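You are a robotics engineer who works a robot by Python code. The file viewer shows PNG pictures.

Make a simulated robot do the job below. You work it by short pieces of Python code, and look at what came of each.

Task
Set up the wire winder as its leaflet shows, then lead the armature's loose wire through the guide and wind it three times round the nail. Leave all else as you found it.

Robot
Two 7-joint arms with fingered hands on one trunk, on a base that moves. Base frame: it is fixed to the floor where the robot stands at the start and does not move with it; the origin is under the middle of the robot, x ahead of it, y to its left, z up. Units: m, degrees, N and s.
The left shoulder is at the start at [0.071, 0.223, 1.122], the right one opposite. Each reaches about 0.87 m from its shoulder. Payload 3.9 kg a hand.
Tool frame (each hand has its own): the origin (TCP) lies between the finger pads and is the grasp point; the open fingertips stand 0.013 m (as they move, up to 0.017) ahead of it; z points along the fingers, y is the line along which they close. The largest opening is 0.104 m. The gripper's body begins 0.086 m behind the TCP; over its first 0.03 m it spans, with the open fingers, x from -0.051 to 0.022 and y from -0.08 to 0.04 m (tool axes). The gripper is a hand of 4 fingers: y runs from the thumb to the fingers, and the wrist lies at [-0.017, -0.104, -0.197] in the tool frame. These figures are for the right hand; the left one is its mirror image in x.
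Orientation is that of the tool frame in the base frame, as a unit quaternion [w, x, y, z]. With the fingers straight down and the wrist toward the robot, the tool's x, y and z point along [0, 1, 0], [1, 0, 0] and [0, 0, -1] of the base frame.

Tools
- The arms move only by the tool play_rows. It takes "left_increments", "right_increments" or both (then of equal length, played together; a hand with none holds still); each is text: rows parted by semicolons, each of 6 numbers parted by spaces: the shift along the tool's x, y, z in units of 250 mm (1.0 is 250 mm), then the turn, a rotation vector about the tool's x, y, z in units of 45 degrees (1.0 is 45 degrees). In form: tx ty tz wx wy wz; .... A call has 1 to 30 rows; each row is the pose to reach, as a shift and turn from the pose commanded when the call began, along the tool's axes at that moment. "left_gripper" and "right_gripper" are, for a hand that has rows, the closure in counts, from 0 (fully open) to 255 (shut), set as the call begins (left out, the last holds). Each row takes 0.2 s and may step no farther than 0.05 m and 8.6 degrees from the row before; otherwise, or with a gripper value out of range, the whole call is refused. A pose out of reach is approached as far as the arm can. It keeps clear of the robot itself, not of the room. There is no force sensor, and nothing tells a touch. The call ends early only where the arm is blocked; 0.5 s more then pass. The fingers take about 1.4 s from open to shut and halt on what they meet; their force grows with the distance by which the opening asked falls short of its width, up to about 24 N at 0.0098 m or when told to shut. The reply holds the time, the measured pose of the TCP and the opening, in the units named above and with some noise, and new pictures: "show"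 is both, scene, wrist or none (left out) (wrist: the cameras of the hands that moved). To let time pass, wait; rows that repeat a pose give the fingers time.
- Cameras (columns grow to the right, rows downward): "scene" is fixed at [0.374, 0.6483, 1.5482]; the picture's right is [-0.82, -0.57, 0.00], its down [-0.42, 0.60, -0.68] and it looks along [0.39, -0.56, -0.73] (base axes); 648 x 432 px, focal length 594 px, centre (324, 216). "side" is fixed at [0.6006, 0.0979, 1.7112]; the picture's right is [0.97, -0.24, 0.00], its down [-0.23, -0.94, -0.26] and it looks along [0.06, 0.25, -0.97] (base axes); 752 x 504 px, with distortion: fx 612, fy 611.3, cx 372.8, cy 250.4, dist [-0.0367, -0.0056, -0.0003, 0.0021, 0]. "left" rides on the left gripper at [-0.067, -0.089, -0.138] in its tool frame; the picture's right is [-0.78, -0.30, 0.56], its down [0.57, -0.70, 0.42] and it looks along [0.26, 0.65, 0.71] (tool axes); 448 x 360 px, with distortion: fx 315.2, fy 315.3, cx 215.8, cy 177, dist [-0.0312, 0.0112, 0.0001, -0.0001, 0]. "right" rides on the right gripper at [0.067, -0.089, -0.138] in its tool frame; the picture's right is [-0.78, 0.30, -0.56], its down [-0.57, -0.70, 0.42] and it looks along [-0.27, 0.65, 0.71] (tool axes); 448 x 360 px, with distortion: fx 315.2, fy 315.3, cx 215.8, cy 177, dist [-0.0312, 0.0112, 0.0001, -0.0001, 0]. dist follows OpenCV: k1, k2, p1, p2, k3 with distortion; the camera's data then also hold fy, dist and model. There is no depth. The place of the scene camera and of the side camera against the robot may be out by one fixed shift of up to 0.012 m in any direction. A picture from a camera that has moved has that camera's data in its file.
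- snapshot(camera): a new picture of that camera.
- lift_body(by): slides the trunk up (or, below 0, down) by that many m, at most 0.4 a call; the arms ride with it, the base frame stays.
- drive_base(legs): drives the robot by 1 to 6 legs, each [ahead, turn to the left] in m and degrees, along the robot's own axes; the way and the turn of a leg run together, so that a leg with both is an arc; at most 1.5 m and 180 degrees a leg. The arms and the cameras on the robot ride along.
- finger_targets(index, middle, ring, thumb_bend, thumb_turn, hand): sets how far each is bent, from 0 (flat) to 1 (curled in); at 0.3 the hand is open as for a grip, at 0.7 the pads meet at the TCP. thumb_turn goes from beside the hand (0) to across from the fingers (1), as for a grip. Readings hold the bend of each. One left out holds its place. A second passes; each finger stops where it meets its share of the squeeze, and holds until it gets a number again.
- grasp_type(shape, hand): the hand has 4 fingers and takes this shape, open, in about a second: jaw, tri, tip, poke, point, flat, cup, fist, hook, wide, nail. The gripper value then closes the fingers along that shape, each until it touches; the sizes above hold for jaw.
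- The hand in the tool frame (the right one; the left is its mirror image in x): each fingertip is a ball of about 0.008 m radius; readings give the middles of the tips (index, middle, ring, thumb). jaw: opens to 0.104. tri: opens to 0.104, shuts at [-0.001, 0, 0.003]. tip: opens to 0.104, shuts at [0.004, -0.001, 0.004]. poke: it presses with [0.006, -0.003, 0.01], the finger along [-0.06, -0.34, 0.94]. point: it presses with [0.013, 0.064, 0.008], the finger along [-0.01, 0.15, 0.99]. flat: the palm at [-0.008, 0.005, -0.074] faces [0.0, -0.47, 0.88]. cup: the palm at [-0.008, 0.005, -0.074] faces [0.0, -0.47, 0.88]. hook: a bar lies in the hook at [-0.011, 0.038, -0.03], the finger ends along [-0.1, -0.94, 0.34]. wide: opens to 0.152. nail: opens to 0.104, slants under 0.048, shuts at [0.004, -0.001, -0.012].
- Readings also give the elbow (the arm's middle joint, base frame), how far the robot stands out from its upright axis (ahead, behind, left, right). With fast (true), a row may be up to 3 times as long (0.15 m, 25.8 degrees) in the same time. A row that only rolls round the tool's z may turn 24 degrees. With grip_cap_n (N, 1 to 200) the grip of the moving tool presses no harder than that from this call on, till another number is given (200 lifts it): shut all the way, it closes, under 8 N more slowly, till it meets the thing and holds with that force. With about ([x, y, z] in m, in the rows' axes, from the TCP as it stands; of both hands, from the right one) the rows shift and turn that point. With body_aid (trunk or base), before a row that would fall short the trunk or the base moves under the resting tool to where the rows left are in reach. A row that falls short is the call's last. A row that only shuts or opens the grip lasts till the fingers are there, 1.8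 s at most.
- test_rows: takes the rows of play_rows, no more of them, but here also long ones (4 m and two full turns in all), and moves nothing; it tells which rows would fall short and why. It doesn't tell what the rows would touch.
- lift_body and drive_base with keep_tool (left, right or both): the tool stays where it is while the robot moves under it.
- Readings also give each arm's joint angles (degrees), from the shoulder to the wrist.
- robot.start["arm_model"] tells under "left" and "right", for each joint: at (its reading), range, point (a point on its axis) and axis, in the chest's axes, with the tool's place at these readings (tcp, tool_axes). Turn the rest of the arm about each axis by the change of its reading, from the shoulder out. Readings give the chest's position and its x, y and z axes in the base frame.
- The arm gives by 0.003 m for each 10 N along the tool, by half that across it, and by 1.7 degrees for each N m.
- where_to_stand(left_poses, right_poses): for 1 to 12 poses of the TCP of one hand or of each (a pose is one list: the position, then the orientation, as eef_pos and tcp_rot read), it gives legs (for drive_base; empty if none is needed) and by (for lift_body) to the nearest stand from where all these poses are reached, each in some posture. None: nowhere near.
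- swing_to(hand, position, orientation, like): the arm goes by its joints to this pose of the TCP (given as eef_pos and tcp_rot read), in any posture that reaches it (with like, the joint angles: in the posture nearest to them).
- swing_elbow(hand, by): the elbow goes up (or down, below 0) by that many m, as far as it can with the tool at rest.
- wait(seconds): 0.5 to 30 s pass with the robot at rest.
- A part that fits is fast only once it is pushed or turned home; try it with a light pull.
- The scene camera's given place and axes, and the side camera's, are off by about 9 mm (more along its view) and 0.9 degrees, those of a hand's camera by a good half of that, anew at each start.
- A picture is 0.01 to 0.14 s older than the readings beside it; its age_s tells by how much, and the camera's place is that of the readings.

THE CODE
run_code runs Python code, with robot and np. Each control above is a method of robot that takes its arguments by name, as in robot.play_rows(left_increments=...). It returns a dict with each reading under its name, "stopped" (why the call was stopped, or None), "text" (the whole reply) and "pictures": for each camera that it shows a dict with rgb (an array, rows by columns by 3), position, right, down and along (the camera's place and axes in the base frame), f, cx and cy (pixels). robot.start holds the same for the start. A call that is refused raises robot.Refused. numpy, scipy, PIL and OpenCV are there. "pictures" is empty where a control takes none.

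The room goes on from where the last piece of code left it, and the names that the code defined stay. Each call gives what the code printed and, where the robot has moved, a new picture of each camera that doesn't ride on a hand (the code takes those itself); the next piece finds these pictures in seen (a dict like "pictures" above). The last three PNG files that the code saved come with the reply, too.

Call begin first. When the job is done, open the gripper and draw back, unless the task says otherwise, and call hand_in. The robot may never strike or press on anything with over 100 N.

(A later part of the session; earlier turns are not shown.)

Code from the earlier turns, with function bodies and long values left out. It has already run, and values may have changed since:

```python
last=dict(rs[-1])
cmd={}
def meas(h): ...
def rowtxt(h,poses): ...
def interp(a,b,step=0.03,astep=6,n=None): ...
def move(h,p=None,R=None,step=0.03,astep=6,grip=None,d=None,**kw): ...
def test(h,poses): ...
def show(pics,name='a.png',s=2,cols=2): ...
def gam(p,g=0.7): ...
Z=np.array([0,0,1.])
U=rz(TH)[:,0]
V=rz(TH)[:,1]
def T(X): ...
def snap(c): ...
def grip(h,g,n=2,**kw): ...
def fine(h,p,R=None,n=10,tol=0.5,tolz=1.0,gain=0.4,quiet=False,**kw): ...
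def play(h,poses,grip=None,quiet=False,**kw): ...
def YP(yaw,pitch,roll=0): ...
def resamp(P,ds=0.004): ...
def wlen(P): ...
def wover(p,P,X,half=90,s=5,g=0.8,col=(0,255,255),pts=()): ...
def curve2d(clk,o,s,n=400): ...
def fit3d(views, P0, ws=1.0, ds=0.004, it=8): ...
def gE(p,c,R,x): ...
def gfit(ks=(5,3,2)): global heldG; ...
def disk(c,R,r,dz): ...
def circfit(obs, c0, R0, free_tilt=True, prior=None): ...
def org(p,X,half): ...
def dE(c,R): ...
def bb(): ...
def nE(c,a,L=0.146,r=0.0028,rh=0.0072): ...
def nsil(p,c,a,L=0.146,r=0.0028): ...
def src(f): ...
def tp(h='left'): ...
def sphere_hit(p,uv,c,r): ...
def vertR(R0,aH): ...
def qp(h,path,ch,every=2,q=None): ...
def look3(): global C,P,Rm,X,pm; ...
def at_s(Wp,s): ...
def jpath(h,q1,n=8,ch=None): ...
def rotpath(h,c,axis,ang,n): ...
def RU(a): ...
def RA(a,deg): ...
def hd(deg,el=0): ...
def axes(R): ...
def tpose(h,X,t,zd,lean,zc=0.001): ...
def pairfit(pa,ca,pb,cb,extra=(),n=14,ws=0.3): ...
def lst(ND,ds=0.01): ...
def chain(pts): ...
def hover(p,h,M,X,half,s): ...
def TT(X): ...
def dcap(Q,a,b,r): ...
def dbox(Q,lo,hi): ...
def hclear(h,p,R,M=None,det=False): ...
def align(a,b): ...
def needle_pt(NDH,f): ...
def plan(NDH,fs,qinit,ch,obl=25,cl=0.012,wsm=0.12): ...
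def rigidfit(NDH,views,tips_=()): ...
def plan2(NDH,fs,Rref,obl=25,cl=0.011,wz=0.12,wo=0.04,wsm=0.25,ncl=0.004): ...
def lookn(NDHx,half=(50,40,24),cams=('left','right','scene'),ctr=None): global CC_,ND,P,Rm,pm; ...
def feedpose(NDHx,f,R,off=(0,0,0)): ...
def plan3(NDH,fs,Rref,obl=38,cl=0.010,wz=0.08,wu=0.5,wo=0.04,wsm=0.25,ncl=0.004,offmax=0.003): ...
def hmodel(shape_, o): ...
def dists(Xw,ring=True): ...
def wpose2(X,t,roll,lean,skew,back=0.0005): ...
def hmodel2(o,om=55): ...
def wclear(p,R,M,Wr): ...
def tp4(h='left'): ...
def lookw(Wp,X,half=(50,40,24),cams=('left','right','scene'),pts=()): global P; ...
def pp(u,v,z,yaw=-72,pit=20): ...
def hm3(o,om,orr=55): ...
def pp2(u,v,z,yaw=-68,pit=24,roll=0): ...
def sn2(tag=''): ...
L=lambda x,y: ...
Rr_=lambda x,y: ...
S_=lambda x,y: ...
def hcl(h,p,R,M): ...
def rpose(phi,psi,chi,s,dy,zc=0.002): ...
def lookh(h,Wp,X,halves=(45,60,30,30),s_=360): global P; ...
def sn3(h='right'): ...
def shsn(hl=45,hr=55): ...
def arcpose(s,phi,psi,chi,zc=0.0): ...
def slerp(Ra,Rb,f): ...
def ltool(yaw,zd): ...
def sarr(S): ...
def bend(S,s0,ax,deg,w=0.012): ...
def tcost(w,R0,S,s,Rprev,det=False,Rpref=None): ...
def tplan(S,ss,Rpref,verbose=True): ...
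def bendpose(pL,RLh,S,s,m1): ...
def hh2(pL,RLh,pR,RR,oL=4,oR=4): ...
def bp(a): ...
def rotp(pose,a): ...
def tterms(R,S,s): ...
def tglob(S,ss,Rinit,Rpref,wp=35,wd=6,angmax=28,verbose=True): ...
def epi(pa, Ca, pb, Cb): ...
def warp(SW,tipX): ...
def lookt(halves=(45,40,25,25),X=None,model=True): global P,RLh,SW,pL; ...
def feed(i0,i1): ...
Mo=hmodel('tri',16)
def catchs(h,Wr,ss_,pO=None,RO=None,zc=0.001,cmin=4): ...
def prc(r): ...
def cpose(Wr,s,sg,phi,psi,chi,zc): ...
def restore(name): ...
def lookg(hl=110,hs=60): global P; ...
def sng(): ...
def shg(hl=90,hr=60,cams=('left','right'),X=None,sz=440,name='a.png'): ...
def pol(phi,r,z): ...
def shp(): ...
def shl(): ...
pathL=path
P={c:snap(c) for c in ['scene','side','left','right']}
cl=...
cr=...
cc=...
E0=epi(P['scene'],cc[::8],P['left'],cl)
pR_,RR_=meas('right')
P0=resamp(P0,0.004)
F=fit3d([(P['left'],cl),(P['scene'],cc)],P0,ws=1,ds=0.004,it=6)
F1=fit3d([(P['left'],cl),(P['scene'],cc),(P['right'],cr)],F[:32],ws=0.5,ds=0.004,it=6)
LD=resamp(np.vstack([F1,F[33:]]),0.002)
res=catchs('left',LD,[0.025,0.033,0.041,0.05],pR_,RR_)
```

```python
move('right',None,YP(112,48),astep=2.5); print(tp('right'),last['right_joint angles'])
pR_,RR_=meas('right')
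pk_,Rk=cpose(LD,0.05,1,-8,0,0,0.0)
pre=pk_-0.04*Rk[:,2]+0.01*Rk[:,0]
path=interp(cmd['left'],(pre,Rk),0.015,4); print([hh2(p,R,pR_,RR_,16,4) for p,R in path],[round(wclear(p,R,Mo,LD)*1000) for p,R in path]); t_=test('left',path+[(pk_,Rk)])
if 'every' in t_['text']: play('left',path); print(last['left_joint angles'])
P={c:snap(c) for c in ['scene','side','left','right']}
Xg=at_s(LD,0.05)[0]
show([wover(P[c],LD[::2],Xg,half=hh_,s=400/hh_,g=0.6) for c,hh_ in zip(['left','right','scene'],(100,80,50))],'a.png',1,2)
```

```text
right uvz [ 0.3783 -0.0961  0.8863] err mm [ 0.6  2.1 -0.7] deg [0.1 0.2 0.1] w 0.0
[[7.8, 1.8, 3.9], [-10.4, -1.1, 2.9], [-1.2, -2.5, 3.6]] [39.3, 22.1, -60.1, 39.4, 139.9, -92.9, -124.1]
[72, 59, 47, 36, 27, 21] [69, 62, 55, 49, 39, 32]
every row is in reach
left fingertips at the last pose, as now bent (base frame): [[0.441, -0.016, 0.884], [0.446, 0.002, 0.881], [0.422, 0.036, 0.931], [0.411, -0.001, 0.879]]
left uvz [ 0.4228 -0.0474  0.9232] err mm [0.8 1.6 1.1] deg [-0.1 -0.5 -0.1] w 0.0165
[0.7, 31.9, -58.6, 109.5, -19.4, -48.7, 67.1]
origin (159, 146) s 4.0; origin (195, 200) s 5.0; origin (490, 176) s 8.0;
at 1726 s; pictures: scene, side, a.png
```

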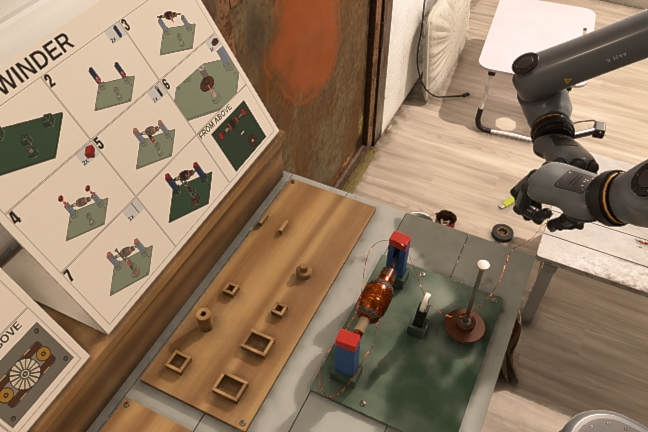

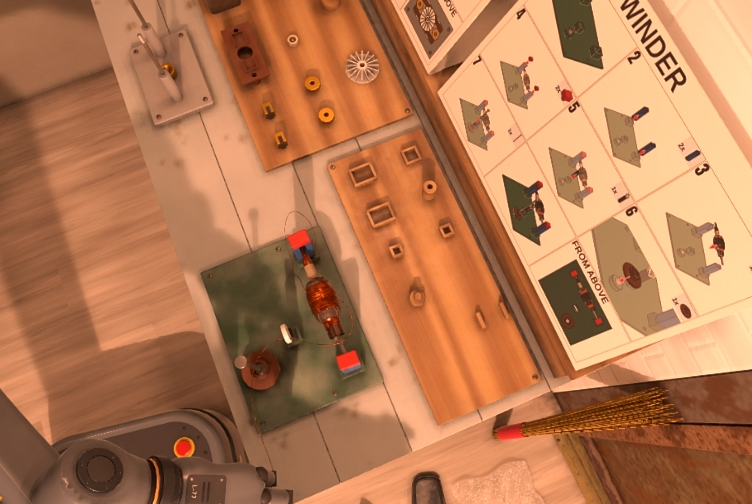

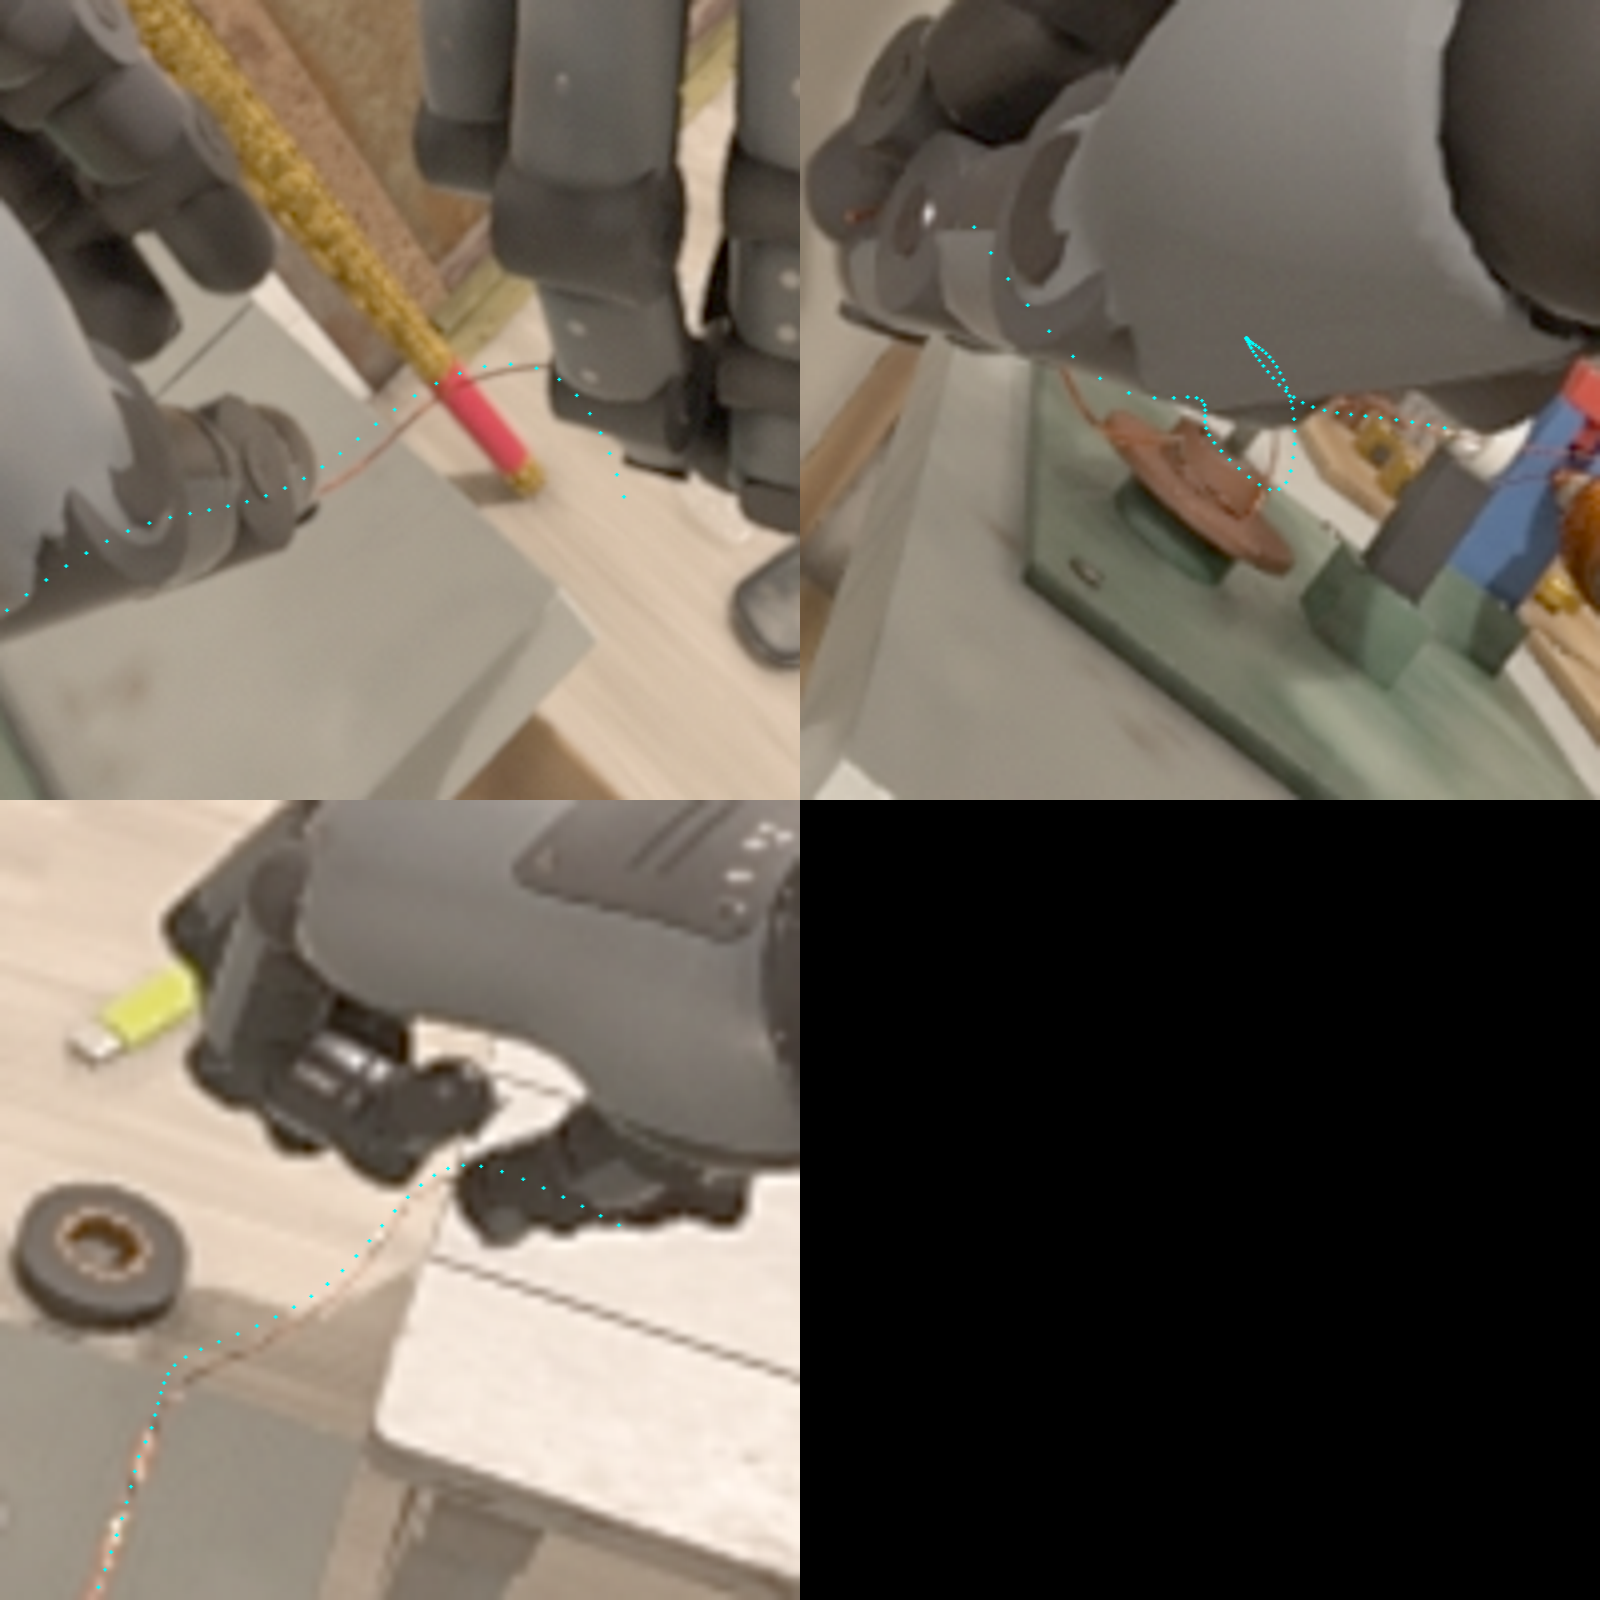

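```python
cl=curve2d([(550,367),(520,368),(490,376),(440,402),(400,434),(360,468),(318,496)],(159,146),4)
cr=curve2d([(x-800,y) for x,y in [(1060,368),(1075,398),(1098,428),(1125,440),(1160,440),(1178,440)]],(195,200),5)
cc=curve2d([(x,y-800) for x,y in [(450,1170),(420,1195),(385,1245),(350,1290),(310,1320),(260,1348),(210,1372),(175,1395),(155,1430),(135,1480),(115,1540),(97,1598)]],(490,176),8)
d=sarr(LD); P0=LD[(d>0.012)&(d<0.075)]-0.004*Z
F=fit3d([(P['left'],cl),(P['scene'],cc),(P['right'],cr)],P0,ws=1.5,ds=0.003,it=8)
LE=resamp(F,0.002); print(np.round([T(x) for x in LE[::3]],4))
for s in (0.032,0.036,0.04):
  for phi in (-20,-10,0):
    p,R=cpose(LE,s,1,phi,0,0,0.0); print(s,phi,T(p),T(R[:,1]).round(2),T(R[:,2]).round(2),hh2(p,R,pR_,RR_,14,4))
show([wover(P[c],LE[::2],Xg,half=hh_,s=300/hh_,g=0.6) for c,hh_ in zip(['left','right','scene'],(70,50,30))],'a.png',1,3)
```

```text
rms px 0.31
[[ 0.3974 -0.0935  0.8837]
 [ 0.4024 -0.092   0.8808]
 [ 0.4074 -0.0896  0.8788]
 [ 0.412  -0.0858  0.8785]
 [ 0.4155 -0.0812  0.8793]
 [ 0.4181 -0.0758  0.8797]
 [ 0.42   -0.0702  0.8793]
 [ 0.4214 -0.0645  0.8784]
 [ 0.4226 -0.0588  0.8774]
 [ 0.424  -0.053   0.8764]
 [ 0.4257 -0.0474  0.8757]]
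0.032 -20 [ 0.4189 -0.0737  0.8796] [ 0.88 -0.32  0.34] [ 0.31 -0.15 -0.94] -6
0.032 -10 [ 0.4189 -0.0737  0.8796] [ 0.92 -0.34  0.17] [ 0.15 -0.09 -0.98] -1
0.032 0 [ 0.4189 -0.0737  0.8796] [ 0.94 -0.35  0.  ] [-0.01 -0.03 -1.  ] 3
0.036 -20 [ 0.4201 -0.0699  0.8793] [ 0.91 -0.25  0.34] [ 0.3  -0.18 -0.94] 2
0.036 -10 [ 0.4201 -0.0699  0.8793] [ 0.95 -0.27  0.17] [ 0.14 -0.13 -0.98] 7
0.036 0 [ 0.4201 -0.0699  0.8793] [ 0.96 -0.29  0.  ] [-0.03 -0.08 -1.  ] 7
0.04 -20 [ 0.421  -0.066   0.8787] [ 0.92 -0.2   0.34] [ 0.3  -0.21 -0.93] 8
0.04 -10 [ 0.421  -0.066   0.8787] [ 0.96 -0.23  0.17] [ 0.14 -0.17 -0.98] 13
0.04 0 [ 0.421  -0.066   0.8787] [ 0.97 -0.25  0.  ] [-0.03 -0.13 -0.99] 12
origin (189, 176) s 4.285714285714286; origin (225, 230) s 6.0; origin (510, 196) s 10.0;
at 1726 s; pictures: a.png
```

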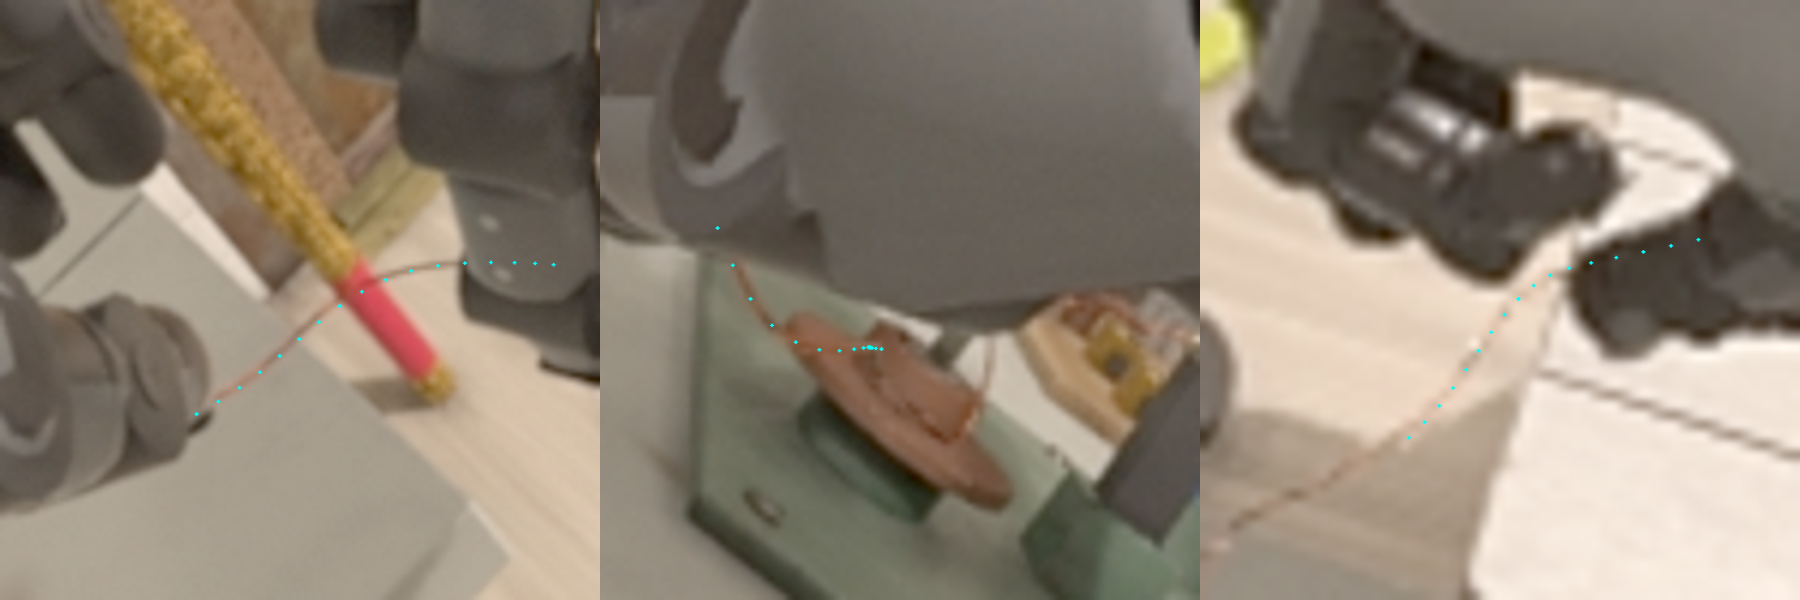

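```python
pk_,Rk=cpose(LE,0.04,1,-8,0,0,0.0003)
move('left',pk_-0.018*Rk[:,2]+0.003*Rk[:,0],Rk,step=0.008); 
offL=cmd['left'][0]-meas('left')[0]
move('left',pk_+offL,Rk,step=0.005); fine('left',pk_,Rk)
SN=[]; sng(); grip('left',238); sng(); grip('left',255,3); sng(); print(tp(),tp('right'))
show([wover(s[c],None,pk_,half=hh_,s=250/hh_,g=0.6) for c,hh_ in (('left',70),('right',80),('scene',40)) for s in SN],'a.png',1,len(SN))
```

```text
left uvz [ 0.4205 -0.0614  0.8959] err mm [ 0.6 -1.1 -0.4] deg [-0.1  0.  -0.1] w 0.0165
left uvz [ 0.4208 -0.0648  0.8791] err mm [ 0.5  0.  -0.3] deg [-0.1  0.  -0.3] w 0.0165
left uvz [ 0.4207 -0.0656  0.8786] off [-0.3  0.4 -0.4] [0.01 0.02 0.22] w 0.0165 it 4
[[-6.6, 4.0, 4.0], [11.4, 4.2, 3.8], [0.3, -2.1, 1.8]] [[7.8, 1.8, 3.9], [-10.4, -1.1, 2.9], [-1.2, -2.5, 3.6]]
origin (140, 163) s 3.5714285714285716; origin (140, 164) s 3.5714285714285716; origin (140, 164) s 3.5714285714285716; origin (190, 207) s 3.125; origin (190, 207) s 3.125; origin (190, 207) s 3.125; origin (499, 189) s 6.25; origin (499, 189) s 6.25; origin (499, 189) s 6.25;
at 1733 s; pictures: scene, side, a.png
```

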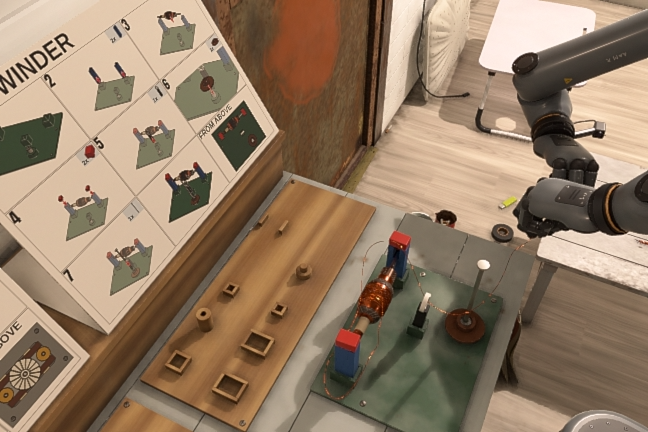

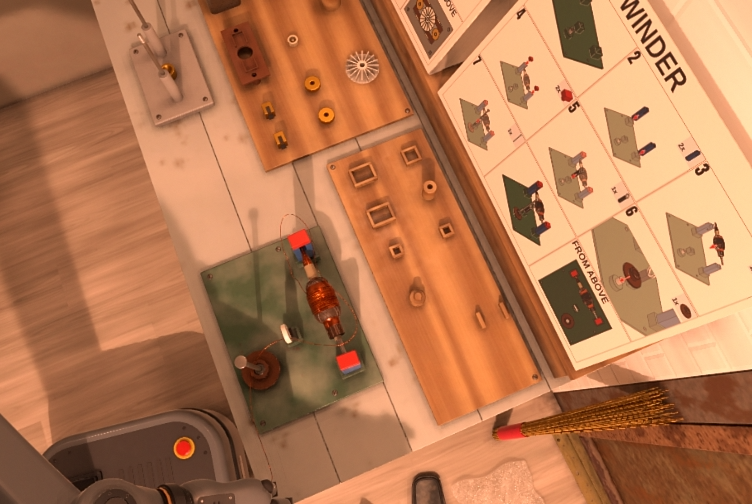

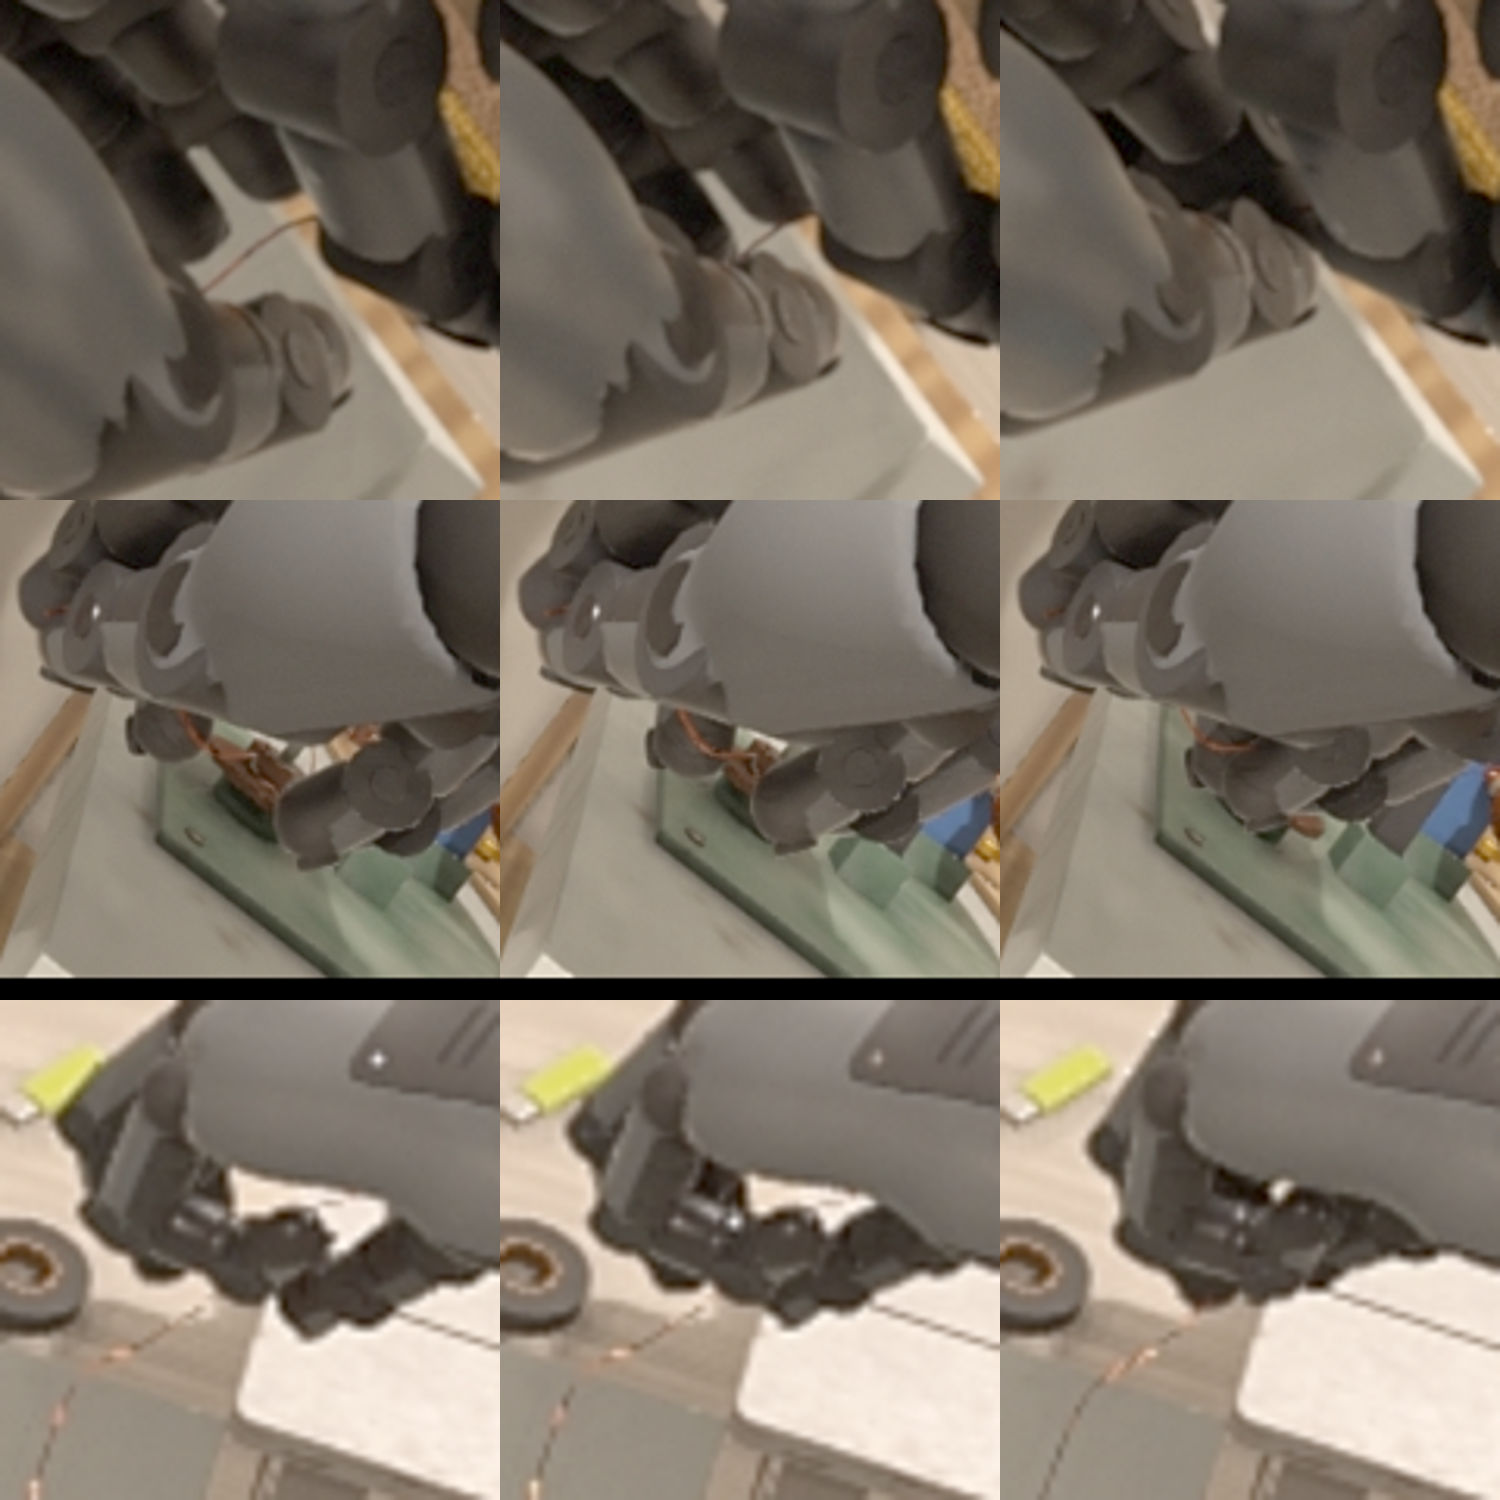

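```python
pL,RLh=meas('left'); tt_=[pL+RLh@np.array(x) for x in last['left_fingertips']]
ax=np.array([pL+RLh@np.array([x,0,0]) for x in np.arange(-0.03,0.031,0.003)])
s_=SN[-1]
show([wover(s_['left'],ax,pL,half=30,s=12,g=0.4,pts=tt_),wover(s_['right'],ax,pL,half=30,s=12,g=0.45,pts=tt_),wover(s_['scene'],ax,pL,half=30,s=12,g=0.45,pts=tt_)],'a.png',0.85,3)
```

```text
origin (180, 205) s 12; origin (239, 257) s 12; origin (509, 199) s 12;
at 1733 s; pictures: a.png
```

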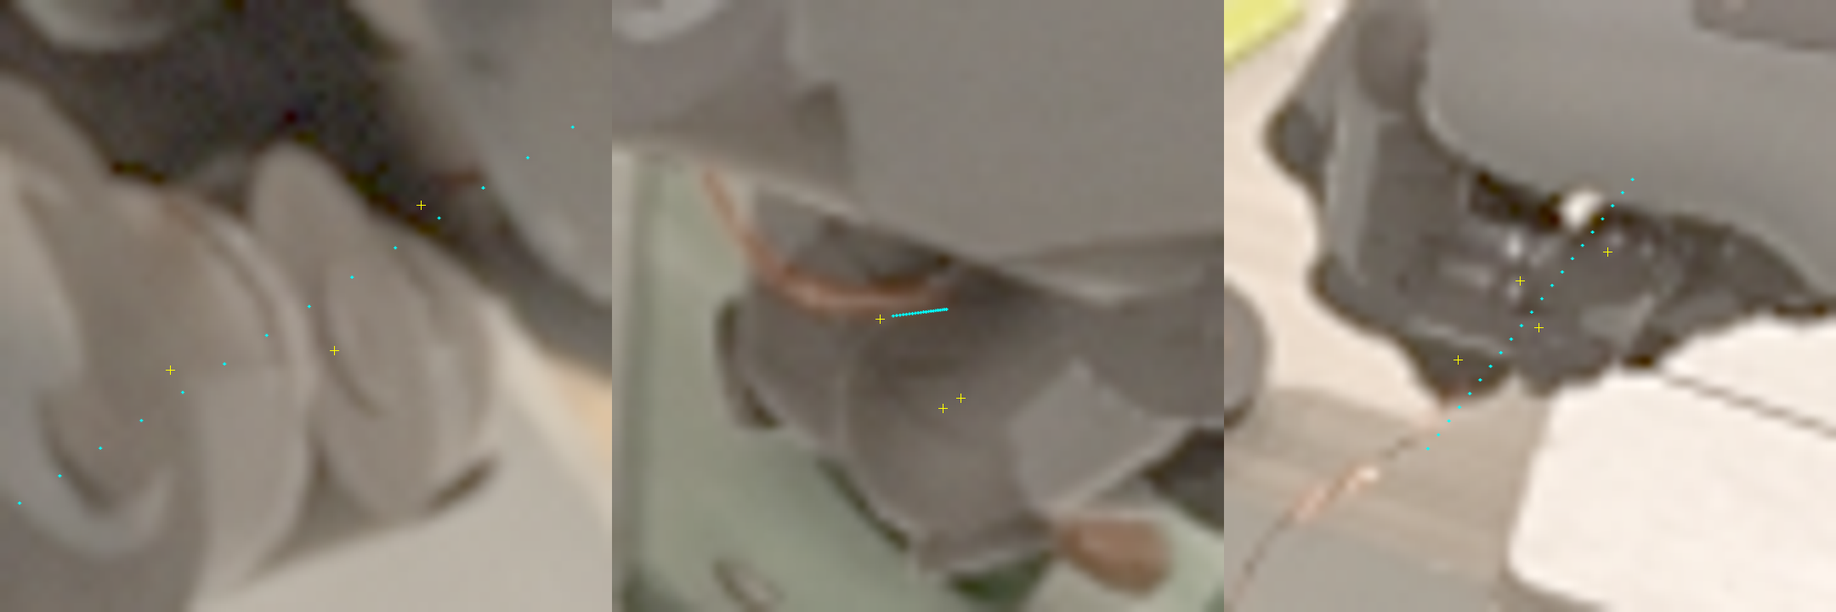

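```python
grip('right',235); grip('right',205)
move('right',cmd['right'][0]-0.035*cmd['right'][1][:,2]-0.01*V,step=0.008)
move('right',cmd['right'][0]-0.05*V+0.01*Z,YP(95,48),step=0.012)
P={c:snap(c) for c in ['scene','side','left','right']}
pL,RLh=meas('left'); tt_=[pL+RLh@np.array(x) for x in last['left_fingertips']]
show([wover(P['left'],ax,pL,half=90,s=4.5,g=0.5,pts=tt_),wover(P['right'],ax,pL,half=90,s=4.5,g=0.5,pts=tt_)],'a.png',1,3); print(tp(),last['right_joint angles'])
```

```text
right uvz [ 0.3897 -0.1301  0.9101] err mm [ 2.2  2.2 -0.3] deg [0.1 0.1 0.1] w 0.0194
right uvz [ 0.3885 -0.1796  0.9205] err mm [1.1 2.7 0.1] deg [-0.4  0.1  0.1] w 0.0194
origin (120, 145) s 4.5; origin (113, 171) s 4.5; [[-6.6, 4.0, 4.0], [11.4, 4.2, 3.8], [0.3, -2.1, 1.8]] [25.4, 41.7, -46.5, 63.6, 142.2, -83.0, -116.1]
at 1738 s; pictures: scene, side, a.png
```

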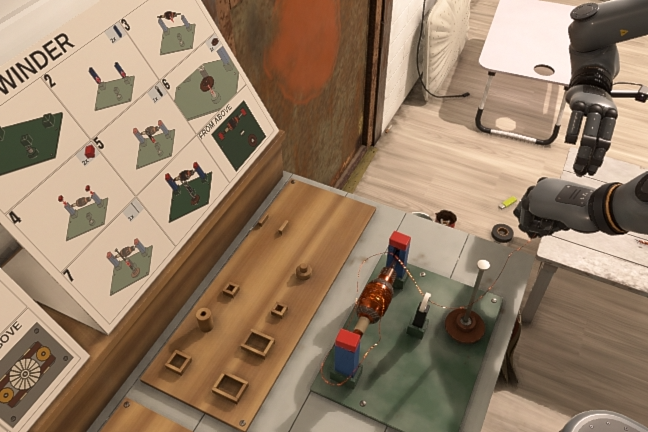

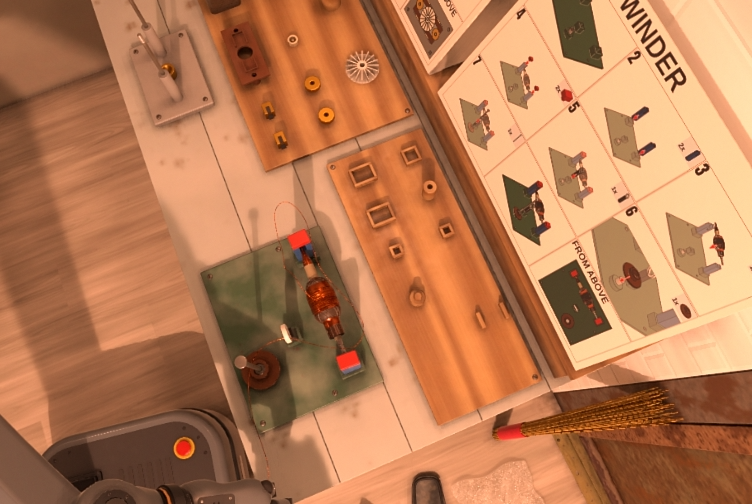

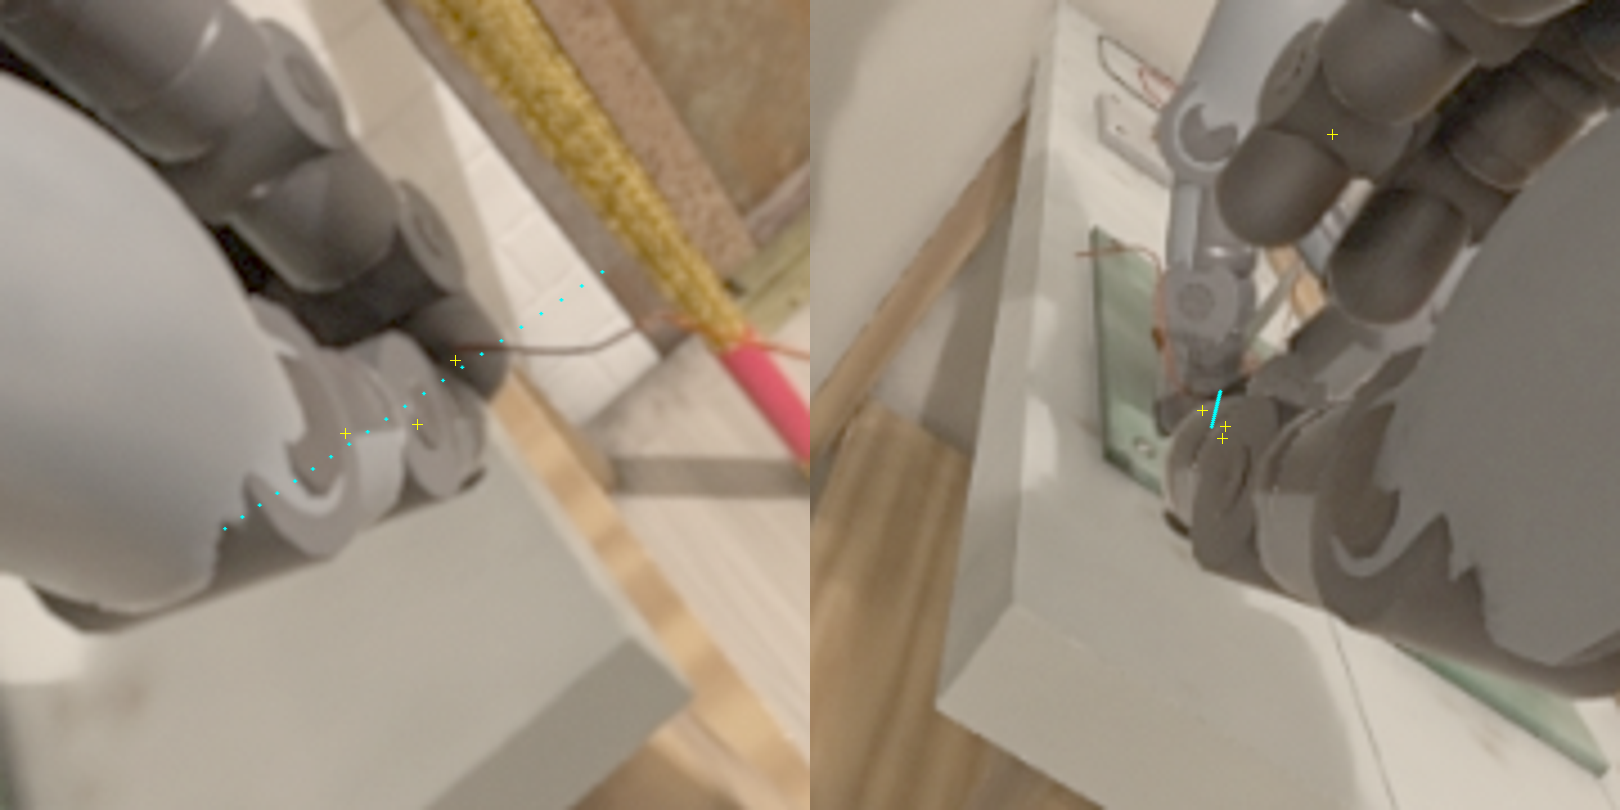

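```python
show([wover(P['scene'],None,(420,300),half=120,s=3.75,g=0.6),wover(P['side'],None,(305,320),half=120,s=3.75,g=0.6)],'a.png',1,2)
```

```text
origin (300, 180) s 3.75; origin (185, 200) s 3.75;
at 1738 s; pictures: a.png
```

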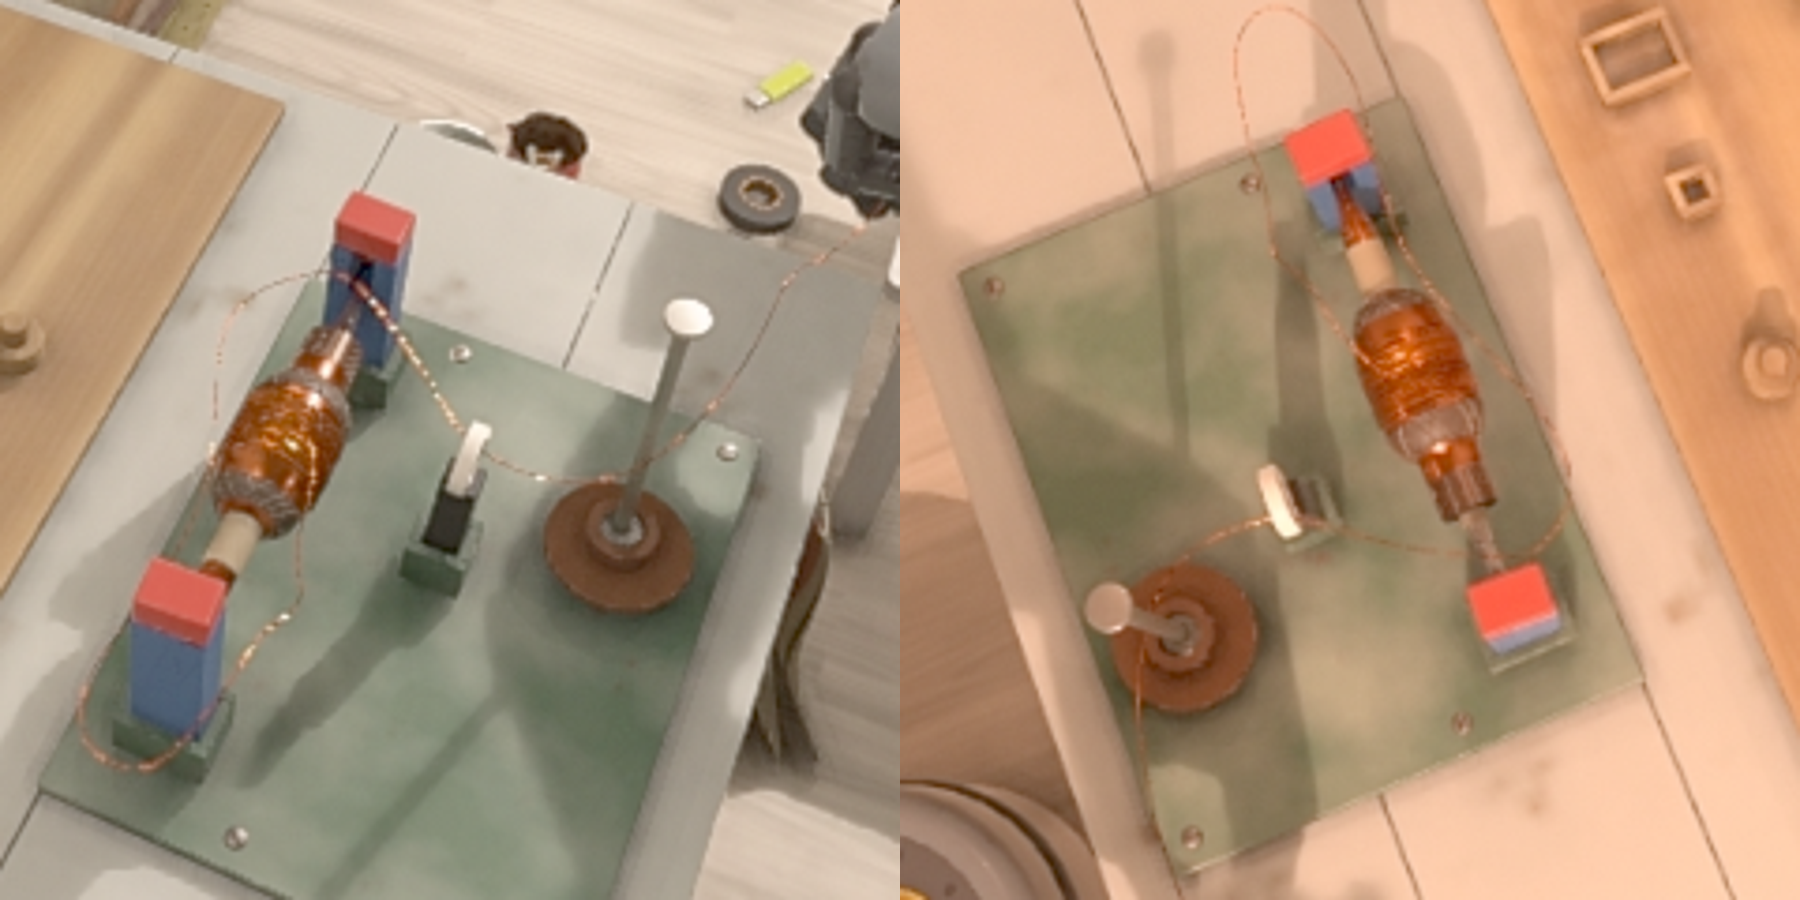

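```python
sl=[(1300,520),(1350,535),(1410,548),(1470,554),(1510,558),(1545,545),(1565,510),(1567,465),(1548,420),(1510,370),(1460,325),(1420,275),(1395,225),(1378,170),(1362,100),(1335,50),(1300,17),(1270,7),(1245,22),(1235,60),(1243,115),(1260,175),(1272,245),(1300,285),(1335,325),(1365,360)]
cl_=[(462,432),(430,385),(400,340),(372,300),(345,277),(320,272),(280,280),(245,298),(222,335),(216,400),(212,460),(195,520),(170,565),(125,625),(95,670),(80,715),(95,755),(130,769),(170,757),(205,720),(240,665),(275,625),(299,600),(298,550),(308,490),(312,450)]
LP=epi(P['side'],curve2d([(x-900,y) for x,y in sl],(185,200),3.75,80),P['scene'],curve2d(cl_,(300,180),3.75,400))
def prp(Wr):
    for x in Wr: d=T(x)[:2]-[0.4729,0.1156]; print(round(np.degrees(np.arctan2(d[1],d[0]))),round(np.hypot(*d)*1000),round(T(x)[2],3),end=' | ')
    print()
prp(LP[::4]); print(sarr(LP)[-1])
sf=[(1272,520),(1235,528),(1195,548),(1165,582),(1148,630),(1139,690),(1141,750),(1150,810),(1170,860),(1195,898)]
cf=[(490,458),(520,474),(560,480),(610,478),(650,462),(690,432),(725,392),(755,345),(780,295),(810,265),(850,237),(878,210)]
LF=epi(P['side'],curve2d([(x-900,y) for x,y in sf],(185,200),3.75,40),P['scene'],curve2d(cf,(300,180),3.75,300)); prp(LF[::3])
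print(np.round(np.array(robot.start['arm_model']['left']['tool_axes']),2),np.round(np.array(robot.start['arm_model']['left']['axis'][6]),2), np.array(robot.start['arm_model']['left']['tool_axes'])@np.array(robot.start['arm_model']['left']['axis'][6]),robot.start['arm_model']['left']['range'])
```

```text
15 62 0.894 | 1 77 0.893 | -7 98 0.898 | -11 120 0.902 | -9 142 0.894 | -2 153 0.895 | 7 153 0.898 | 16 150 0.904 | 25 149 0.897 | 34 156 0.897 | 41 171 0.897 | 46 191 0.896 | 50 210 0.899 | 55 223 0.906 | 61 219 0.912 | 61 196 0.909 | 58 173 0.909 | 55 150 0.906 | 49 133 0.897 | 41 125 0.879 | 
0.49099322384261906
23 53 0.89 | 31 44 0.891 | 41 33 0.894 | 52 22 0.896 | 68 11 0.896 | 164 3 0.896 | -134 13 0.898 | -124 25 0.899 | -118 37 0.901 | -115 48 0.902 | -112 60 0.904 | -109 71 0.902 | -106 82 0.893 | -104 93 0.88 | 
[[ 0.  1.  0.]
 [ 1.  0.  0.]
 [ 0.  0. -1.]] [-0.6 -0.   0.8] [-0.     -0.6018 -0.7986] [[-66.0, 170.0], [-23.0, 147.0], [-147.0, 147.0], [2.0, 144.0], [-164.0, 164.0], [-115.0, 115.0], [-172.0, 172.0]]
at 1738 s; pictures: none, as the robot has not moved
```

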